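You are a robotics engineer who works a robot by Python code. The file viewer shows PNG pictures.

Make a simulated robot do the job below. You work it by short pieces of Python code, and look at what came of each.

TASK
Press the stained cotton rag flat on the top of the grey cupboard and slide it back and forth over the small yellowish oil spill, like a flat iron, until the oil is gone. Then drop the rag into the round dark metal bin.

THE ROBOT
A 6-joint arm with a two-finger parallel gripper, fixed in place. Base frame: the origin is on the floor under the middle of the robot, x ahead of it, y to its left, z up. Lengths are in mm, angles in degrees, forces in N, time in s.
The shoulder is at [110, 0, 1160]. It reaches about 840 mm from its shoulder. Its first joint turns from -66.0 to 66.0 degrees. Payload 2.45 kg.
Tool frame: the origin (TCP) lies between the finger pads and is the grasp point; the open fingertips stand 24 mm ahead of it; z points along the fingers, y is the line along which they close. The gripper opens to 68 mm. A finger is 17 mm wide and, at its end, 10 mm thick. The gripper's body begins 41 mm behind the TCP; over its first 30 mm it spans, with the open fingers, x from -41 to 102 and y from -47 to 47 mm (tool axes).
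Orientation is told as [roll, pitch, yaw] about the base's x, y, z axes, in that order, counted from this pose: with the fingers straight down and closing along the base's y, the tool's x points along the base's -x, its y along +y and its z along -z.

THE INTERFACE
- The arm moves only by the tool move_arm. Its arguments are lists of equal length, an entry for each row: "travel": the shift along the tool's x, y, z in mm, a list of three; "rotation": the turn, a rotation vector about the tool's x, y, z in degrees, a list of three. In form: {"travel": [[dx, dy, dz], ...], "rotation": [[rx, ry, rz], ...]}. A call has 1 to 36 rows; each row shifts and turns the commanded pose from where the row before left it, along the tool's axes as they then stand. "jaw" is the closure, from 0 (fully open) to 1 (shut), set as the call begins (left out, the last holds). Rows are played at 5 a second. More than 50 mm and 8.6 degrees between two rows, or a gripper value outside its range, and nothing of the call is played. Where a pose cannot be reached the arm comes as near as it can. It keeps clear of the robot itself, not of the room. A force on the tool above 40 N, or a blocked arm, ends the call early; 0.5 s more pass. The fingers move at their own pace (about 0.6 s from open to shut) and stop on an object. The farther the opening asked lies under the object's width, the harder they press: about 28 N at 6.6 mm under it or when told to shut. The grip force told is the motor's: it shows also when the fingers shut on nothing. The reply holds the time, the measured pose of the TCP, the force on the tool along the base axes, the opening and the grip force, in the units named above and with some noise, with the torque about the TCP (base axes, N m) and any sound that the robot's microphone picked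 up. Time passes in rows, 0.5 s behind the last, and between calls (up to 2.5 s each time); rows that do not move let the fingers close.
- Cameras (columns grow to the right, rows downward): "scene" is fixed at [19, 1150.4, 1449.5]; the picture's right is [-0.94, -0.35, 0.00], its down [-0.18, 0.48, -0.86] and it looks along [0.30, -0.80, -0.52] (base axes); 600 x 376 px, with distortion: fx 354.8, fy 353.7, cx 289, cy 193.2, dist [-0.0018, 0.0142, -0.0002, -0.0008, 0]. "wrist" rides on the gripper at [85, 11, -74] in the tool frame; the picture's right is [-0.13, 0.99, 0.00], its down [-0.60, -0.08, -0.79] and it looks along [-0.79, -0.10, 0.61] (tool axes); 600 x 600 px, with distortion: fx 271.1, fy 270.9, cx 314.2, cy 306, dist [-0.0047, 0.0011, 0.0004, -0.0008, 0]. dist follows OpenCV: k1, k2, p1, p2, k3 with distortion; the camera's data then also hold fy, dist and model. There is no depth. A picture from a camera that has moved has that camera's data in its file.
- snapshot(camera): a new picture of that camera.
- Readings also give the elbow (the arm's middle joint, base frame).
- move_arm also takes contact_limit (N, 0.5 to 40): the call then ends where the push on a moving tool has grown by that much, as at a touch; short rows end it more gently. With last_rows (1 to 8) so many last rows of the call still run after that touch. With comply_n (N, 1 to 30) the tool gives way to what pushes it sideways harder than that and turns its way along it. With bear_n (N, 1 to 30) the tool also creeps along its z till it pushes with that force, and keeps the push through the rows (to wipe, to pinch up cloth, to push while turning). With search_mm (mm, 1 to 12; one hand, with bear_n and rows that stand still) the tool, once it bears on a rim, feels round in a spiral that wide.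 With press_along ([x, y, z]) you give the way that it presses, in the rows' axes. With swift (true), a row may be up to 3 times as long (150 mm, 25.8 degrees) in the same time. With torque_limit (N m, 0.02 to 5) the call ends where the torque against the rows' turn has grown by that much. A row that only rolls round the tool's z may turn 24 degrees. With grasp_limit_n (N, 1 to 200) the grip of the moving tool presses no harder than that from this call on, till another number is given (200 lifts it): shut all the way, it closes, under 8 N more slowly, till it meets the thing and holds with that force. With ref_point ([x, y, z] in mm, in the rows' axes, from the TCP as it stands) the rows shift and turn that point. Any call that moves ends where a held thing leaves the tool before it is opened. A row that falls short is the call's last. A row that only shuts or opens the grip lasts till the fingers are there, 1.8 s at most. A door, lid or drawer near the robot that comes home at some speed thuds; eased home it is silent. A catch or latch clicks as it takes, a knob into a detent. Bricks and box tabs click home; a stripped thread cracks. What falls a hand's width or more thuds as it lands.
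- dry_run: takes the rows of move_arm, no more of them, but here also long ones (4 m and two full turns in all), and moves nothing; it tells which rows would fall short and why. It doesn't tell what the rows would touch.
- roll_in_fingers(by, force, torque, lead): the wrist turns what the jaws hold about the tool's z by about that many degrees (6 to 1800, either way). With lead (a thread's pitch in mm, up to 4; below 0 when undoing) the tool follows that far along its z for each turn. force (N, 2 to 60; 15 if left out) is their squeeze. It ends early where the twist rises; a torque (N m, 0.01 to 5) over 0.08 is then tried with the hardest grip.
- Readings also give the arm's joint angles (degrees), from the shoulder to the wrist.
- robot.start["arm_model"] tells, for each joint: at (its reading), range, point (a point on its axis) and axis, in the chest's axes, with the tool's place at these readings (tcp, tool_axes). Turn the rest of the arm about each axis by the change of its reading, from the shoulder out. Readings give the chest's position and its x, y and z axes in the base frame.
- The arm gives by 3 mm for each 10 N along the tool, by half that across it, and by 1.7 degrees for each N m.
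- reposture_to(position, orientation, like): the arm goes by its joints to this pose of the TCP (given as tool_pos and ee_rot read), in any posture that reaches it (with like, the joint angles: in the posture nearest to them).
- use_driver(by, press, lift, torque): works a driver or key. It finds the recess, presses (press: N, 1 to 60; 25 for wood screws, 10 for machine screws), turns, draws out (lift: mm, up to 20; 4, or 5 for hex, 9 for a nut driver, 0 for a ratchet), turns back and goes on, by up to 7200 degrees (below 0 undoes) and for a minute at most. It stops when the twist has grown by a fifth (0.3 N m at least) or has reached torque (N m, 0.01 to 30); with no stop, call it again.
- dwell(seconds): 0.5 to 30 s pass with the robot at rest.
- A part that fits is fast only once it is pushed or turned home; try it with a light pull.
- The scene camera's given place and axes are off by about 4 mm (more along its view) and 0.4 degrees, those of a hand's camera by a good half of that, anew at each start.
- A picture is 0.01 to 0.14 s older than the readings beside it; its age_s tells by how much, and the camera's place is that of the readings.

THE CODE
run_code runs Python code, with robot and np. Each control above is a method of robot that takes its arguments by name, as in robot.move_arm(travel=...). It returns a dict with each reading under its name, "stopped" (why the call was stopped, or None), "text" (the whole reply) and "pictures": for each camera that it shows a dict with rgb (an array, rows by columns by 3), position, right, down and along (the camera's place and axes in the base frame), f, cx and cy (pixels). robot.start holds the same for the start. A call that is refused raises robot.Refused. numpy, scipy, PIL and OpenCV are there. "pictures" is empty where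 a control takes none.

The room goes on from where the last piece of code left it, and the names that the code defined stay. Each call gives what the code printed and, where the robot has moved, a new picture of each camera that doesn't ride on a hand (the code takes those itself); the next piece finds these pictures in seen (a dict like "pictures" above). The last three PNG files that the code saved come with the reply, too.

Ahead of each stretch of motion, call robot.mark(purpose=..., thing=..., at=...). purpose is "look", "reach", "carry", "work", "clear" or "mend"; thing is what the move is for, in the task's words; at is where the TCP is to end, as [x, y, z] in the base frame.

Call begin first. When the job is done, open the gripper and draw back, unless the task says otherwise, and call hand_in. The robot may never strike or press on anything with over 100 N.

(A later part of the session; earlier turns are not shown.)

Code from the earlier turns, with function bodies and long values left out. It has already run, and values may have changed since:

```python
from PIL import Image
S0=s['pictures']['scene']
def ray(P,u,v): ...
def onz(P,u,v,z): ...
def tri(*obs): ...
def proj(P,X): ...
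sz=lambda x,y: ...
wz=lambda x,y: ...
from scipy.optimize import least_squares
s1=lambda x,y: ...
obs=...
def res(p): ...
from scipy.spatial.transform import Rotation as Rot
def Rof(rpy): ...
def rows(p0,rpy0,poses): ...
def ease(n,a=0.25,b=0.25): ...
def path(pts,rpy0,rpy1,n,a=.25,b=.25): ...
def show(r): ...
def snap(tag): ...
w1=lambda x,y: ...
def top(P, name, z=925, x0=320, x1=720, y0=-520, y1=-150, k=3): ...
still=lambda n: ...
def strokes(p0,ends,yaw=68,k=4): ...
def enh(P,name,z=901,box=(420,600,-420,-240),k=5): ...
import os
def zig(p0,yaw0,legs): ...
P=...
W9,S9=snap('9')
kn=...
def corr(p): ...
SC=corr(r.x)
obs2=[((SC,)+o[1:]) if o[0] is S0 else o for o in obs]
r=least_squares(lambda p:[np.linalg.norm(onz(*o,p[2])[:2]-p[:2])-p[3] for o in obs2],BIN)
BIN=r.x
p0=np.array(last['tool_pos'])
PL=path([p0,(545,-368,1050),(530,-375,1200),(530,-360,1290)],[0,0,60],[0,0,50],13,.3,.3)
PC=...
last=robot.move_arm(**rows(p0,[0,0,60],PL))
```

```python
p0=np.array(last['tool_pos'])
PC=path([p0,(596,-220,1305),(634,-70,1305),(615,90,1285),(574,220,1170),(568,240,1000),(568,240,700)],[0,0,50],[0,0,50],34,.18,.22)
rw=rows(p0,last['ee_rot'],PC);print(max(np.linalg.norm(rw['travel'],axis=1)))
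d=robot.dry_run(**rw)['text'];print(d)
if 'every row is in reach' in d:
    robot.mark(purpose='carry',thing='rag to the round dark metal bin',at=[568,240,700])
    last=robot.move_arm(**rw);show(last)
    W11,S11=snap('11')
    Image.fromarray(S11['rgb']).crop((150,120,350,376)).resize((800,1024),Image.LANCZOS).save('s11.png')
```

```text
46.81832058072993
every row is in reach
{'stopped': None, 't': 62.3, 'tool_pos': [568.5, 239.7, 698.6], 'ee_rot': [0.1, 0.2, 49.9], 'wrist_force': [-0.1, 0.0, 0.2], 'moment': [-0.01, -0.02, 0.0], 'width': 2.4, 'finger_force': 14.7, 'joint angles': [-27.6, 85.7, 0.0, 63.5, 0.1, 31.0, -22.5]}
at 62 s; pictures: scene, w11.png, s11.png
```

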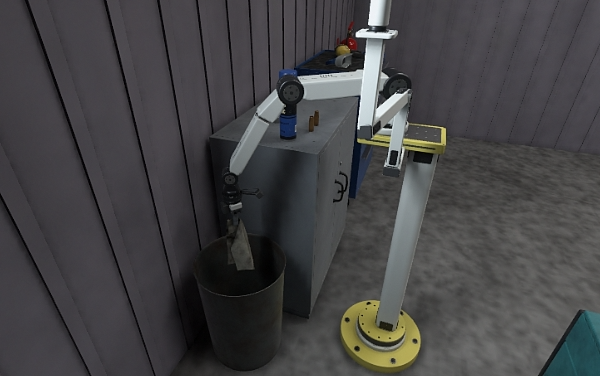

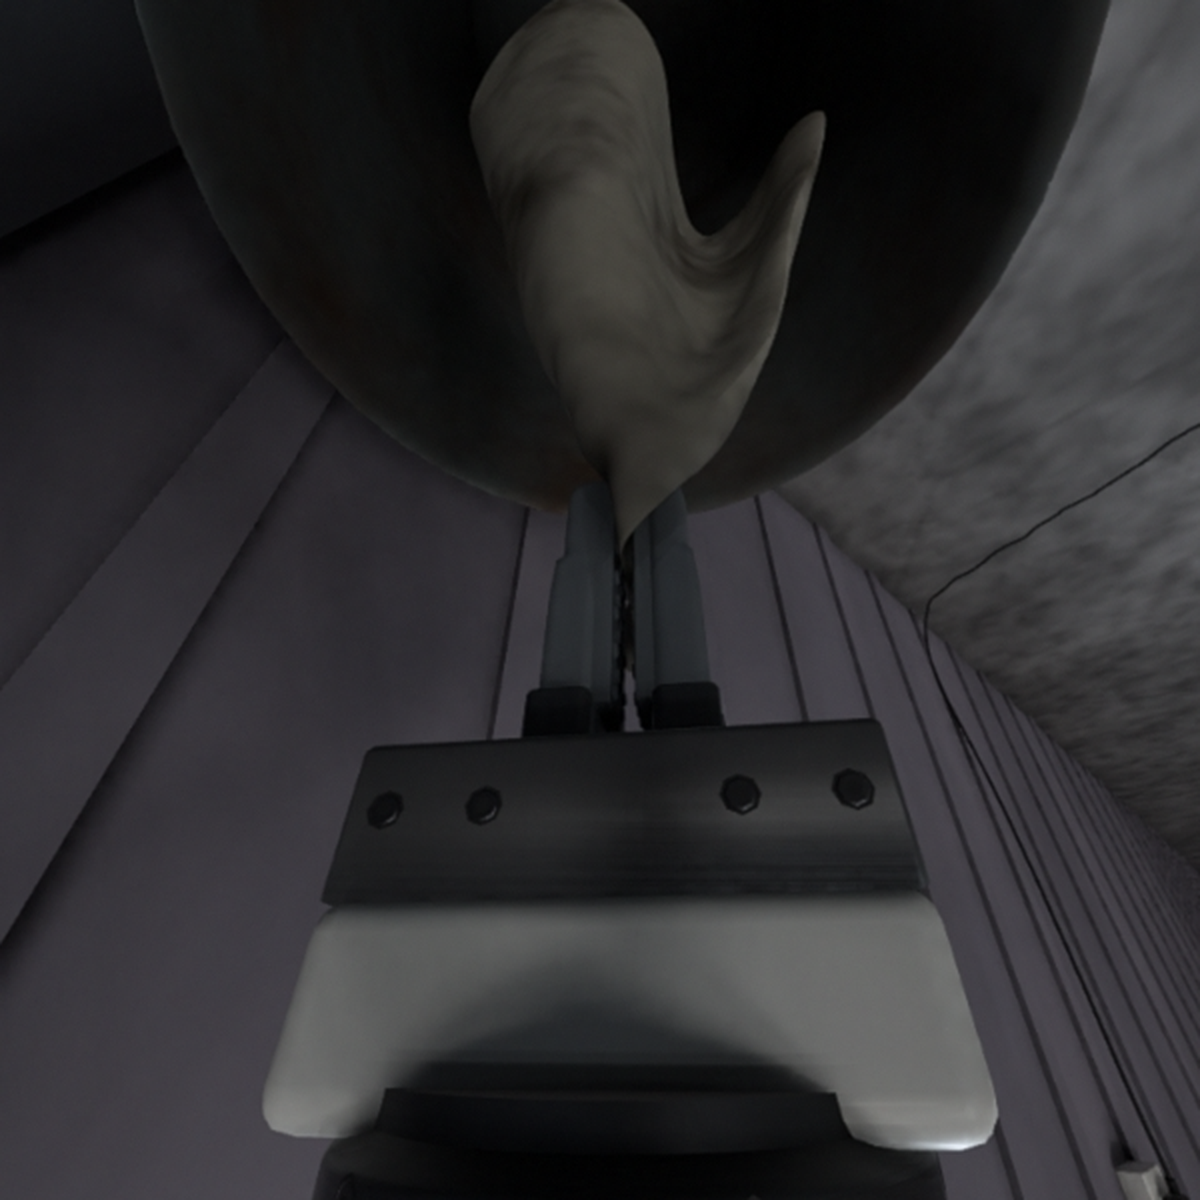

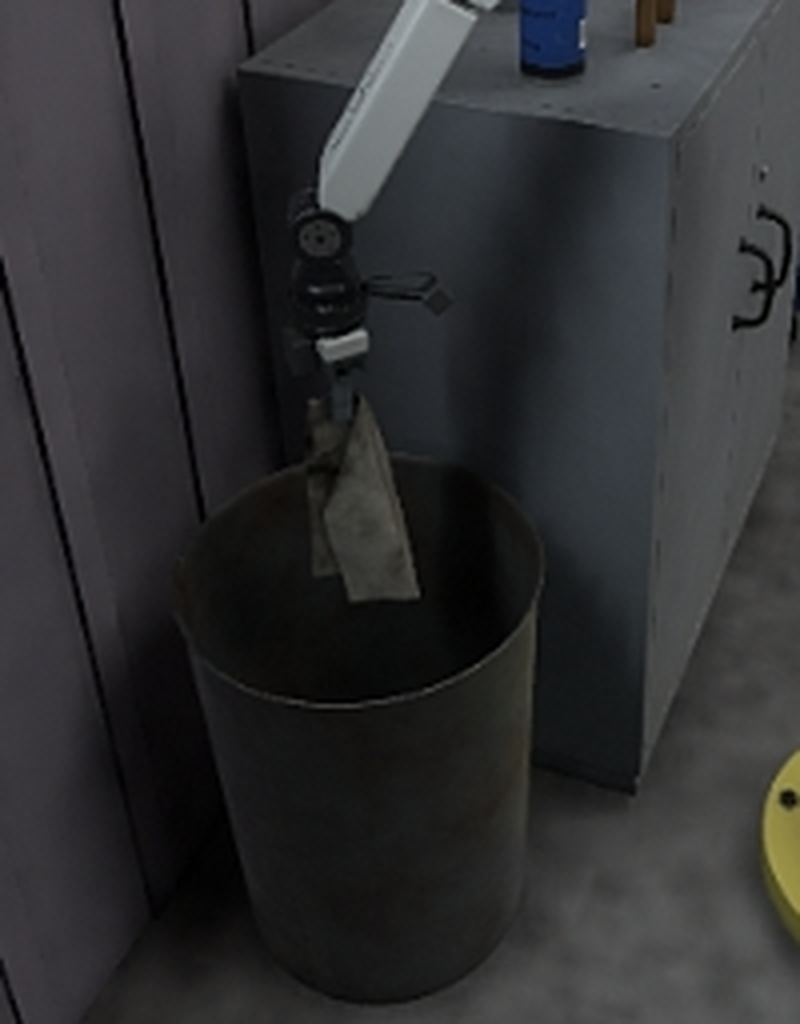

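```python
p0=np.array(last['tool_pos'])
robot.mark(purpose='clear',thing='drop the rag into the bin',at=[525,215,900])
P=[(p0,[0,0,50])]*4+path([p0,(555,233,790),(525,215,900)],[0,0,50],[0,0,50],8,.3,.35)
last=robot.move_arm(**rows(p0,[0,0,50],P),jaw=0);show(last);print(last['text'])
W12,S12=snap('12')
Image.fromarray(np.clip(W12['rgb']*1.8,0,255).astype('u1')).resize((1200,1200),Image.LANCZOS).save('w12.png')
```

```text
{'stopped': None, 't': 65.8, 'tool_pos': [525.4, 213.9, 902.9], 'ee_rot': [0.1, 0.2, 49.9], 'wrist_force': [0.7, 0.0, 0.0], 'moment': [0.0, 0.02, -0.02], 'width': 68.2, 'finger_force': 0.1, 'joint angles': [-27.2, 48.2, 0.0, 98.1, 0.1, 33.9, -22.9]}
t: 65.8
tool_pos: [525.4, 213.9, 902.9]
ee_rot: [0.1, 0.2, 49.9]
wrist_force: [0.7, 0.0, 0.0]
moment: [0.0, 0.02, -0.02]
width: 68.2
finger_force: 0.1
joint angles: [-27.2, 48.2, 0.0, 98.1, 0.1, 33.9, -22.9]
elbow: [338.2, 118.4, 1351.1]
joints allow a turn about the tool's z of: [190.0, -150.0]
chest position: [109.6, 0.1, 1159.4]
chest axes: [[1.0, 0.0, 0.0], [0.0, 1.0, 0.0], [0.0, 0.0, 1.0]]
at 66 s; pictures: scene, s12.png, w12.png
```

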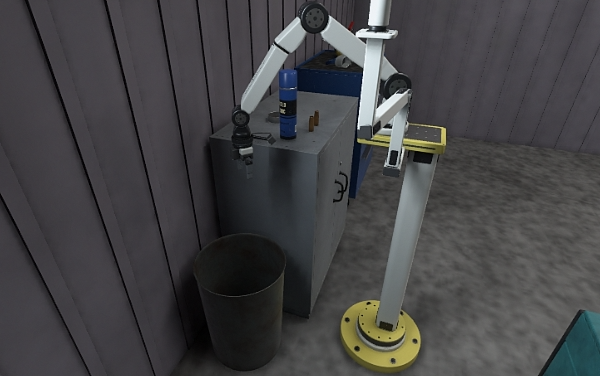

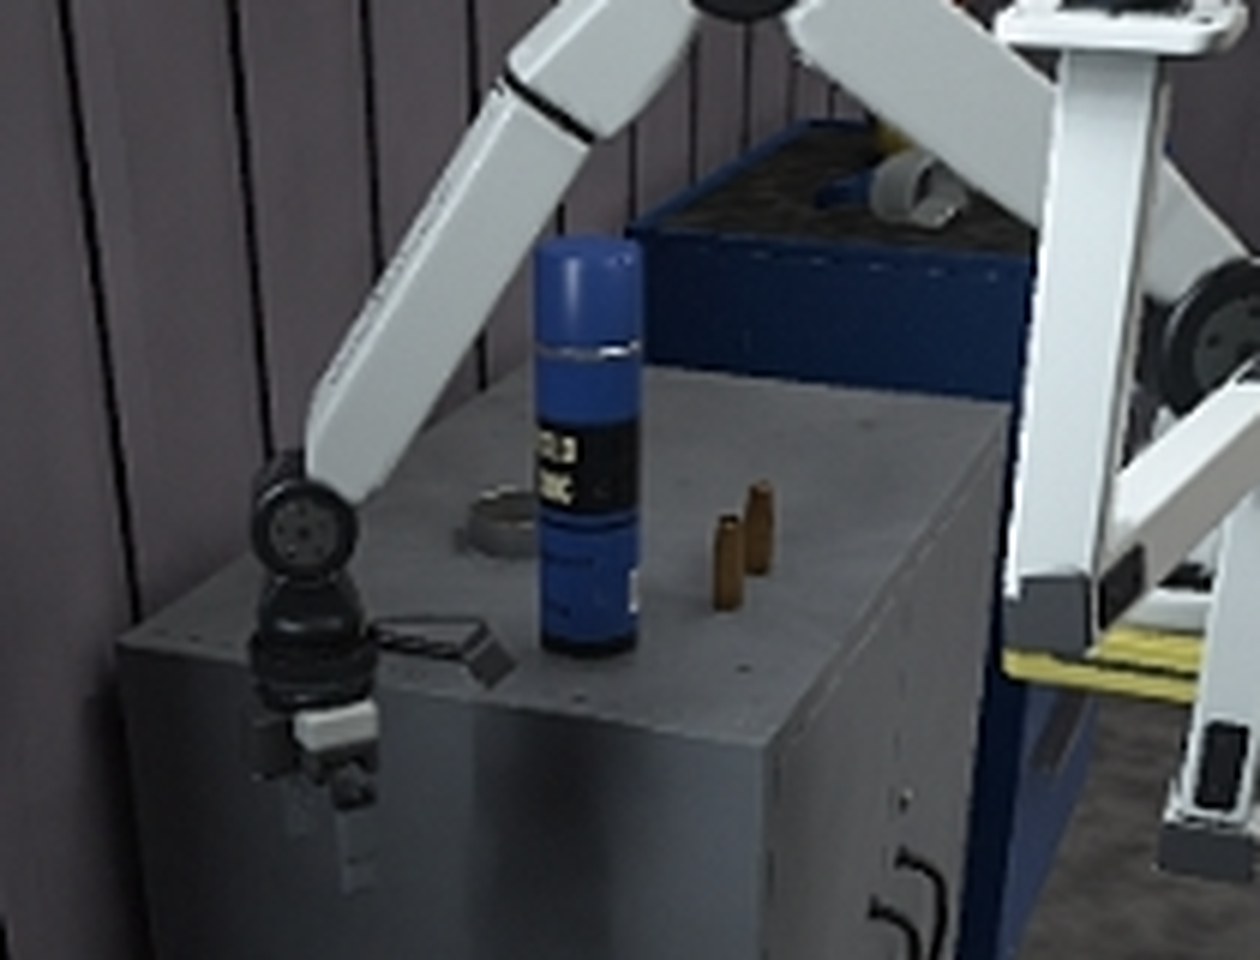

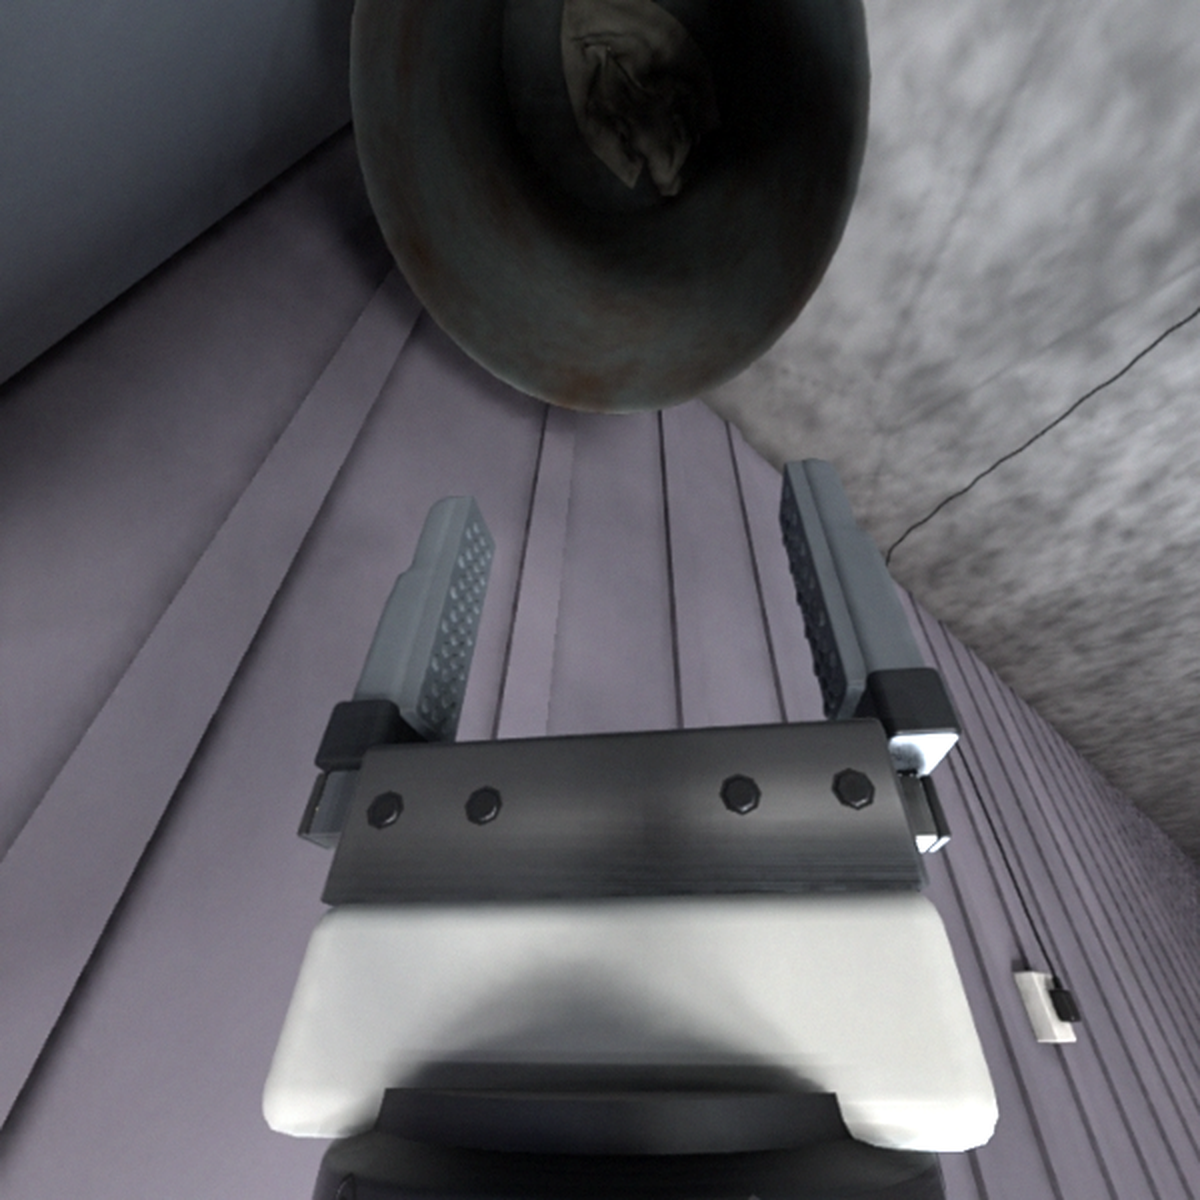

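Request:
hand_in()

```text
Handed in.
```

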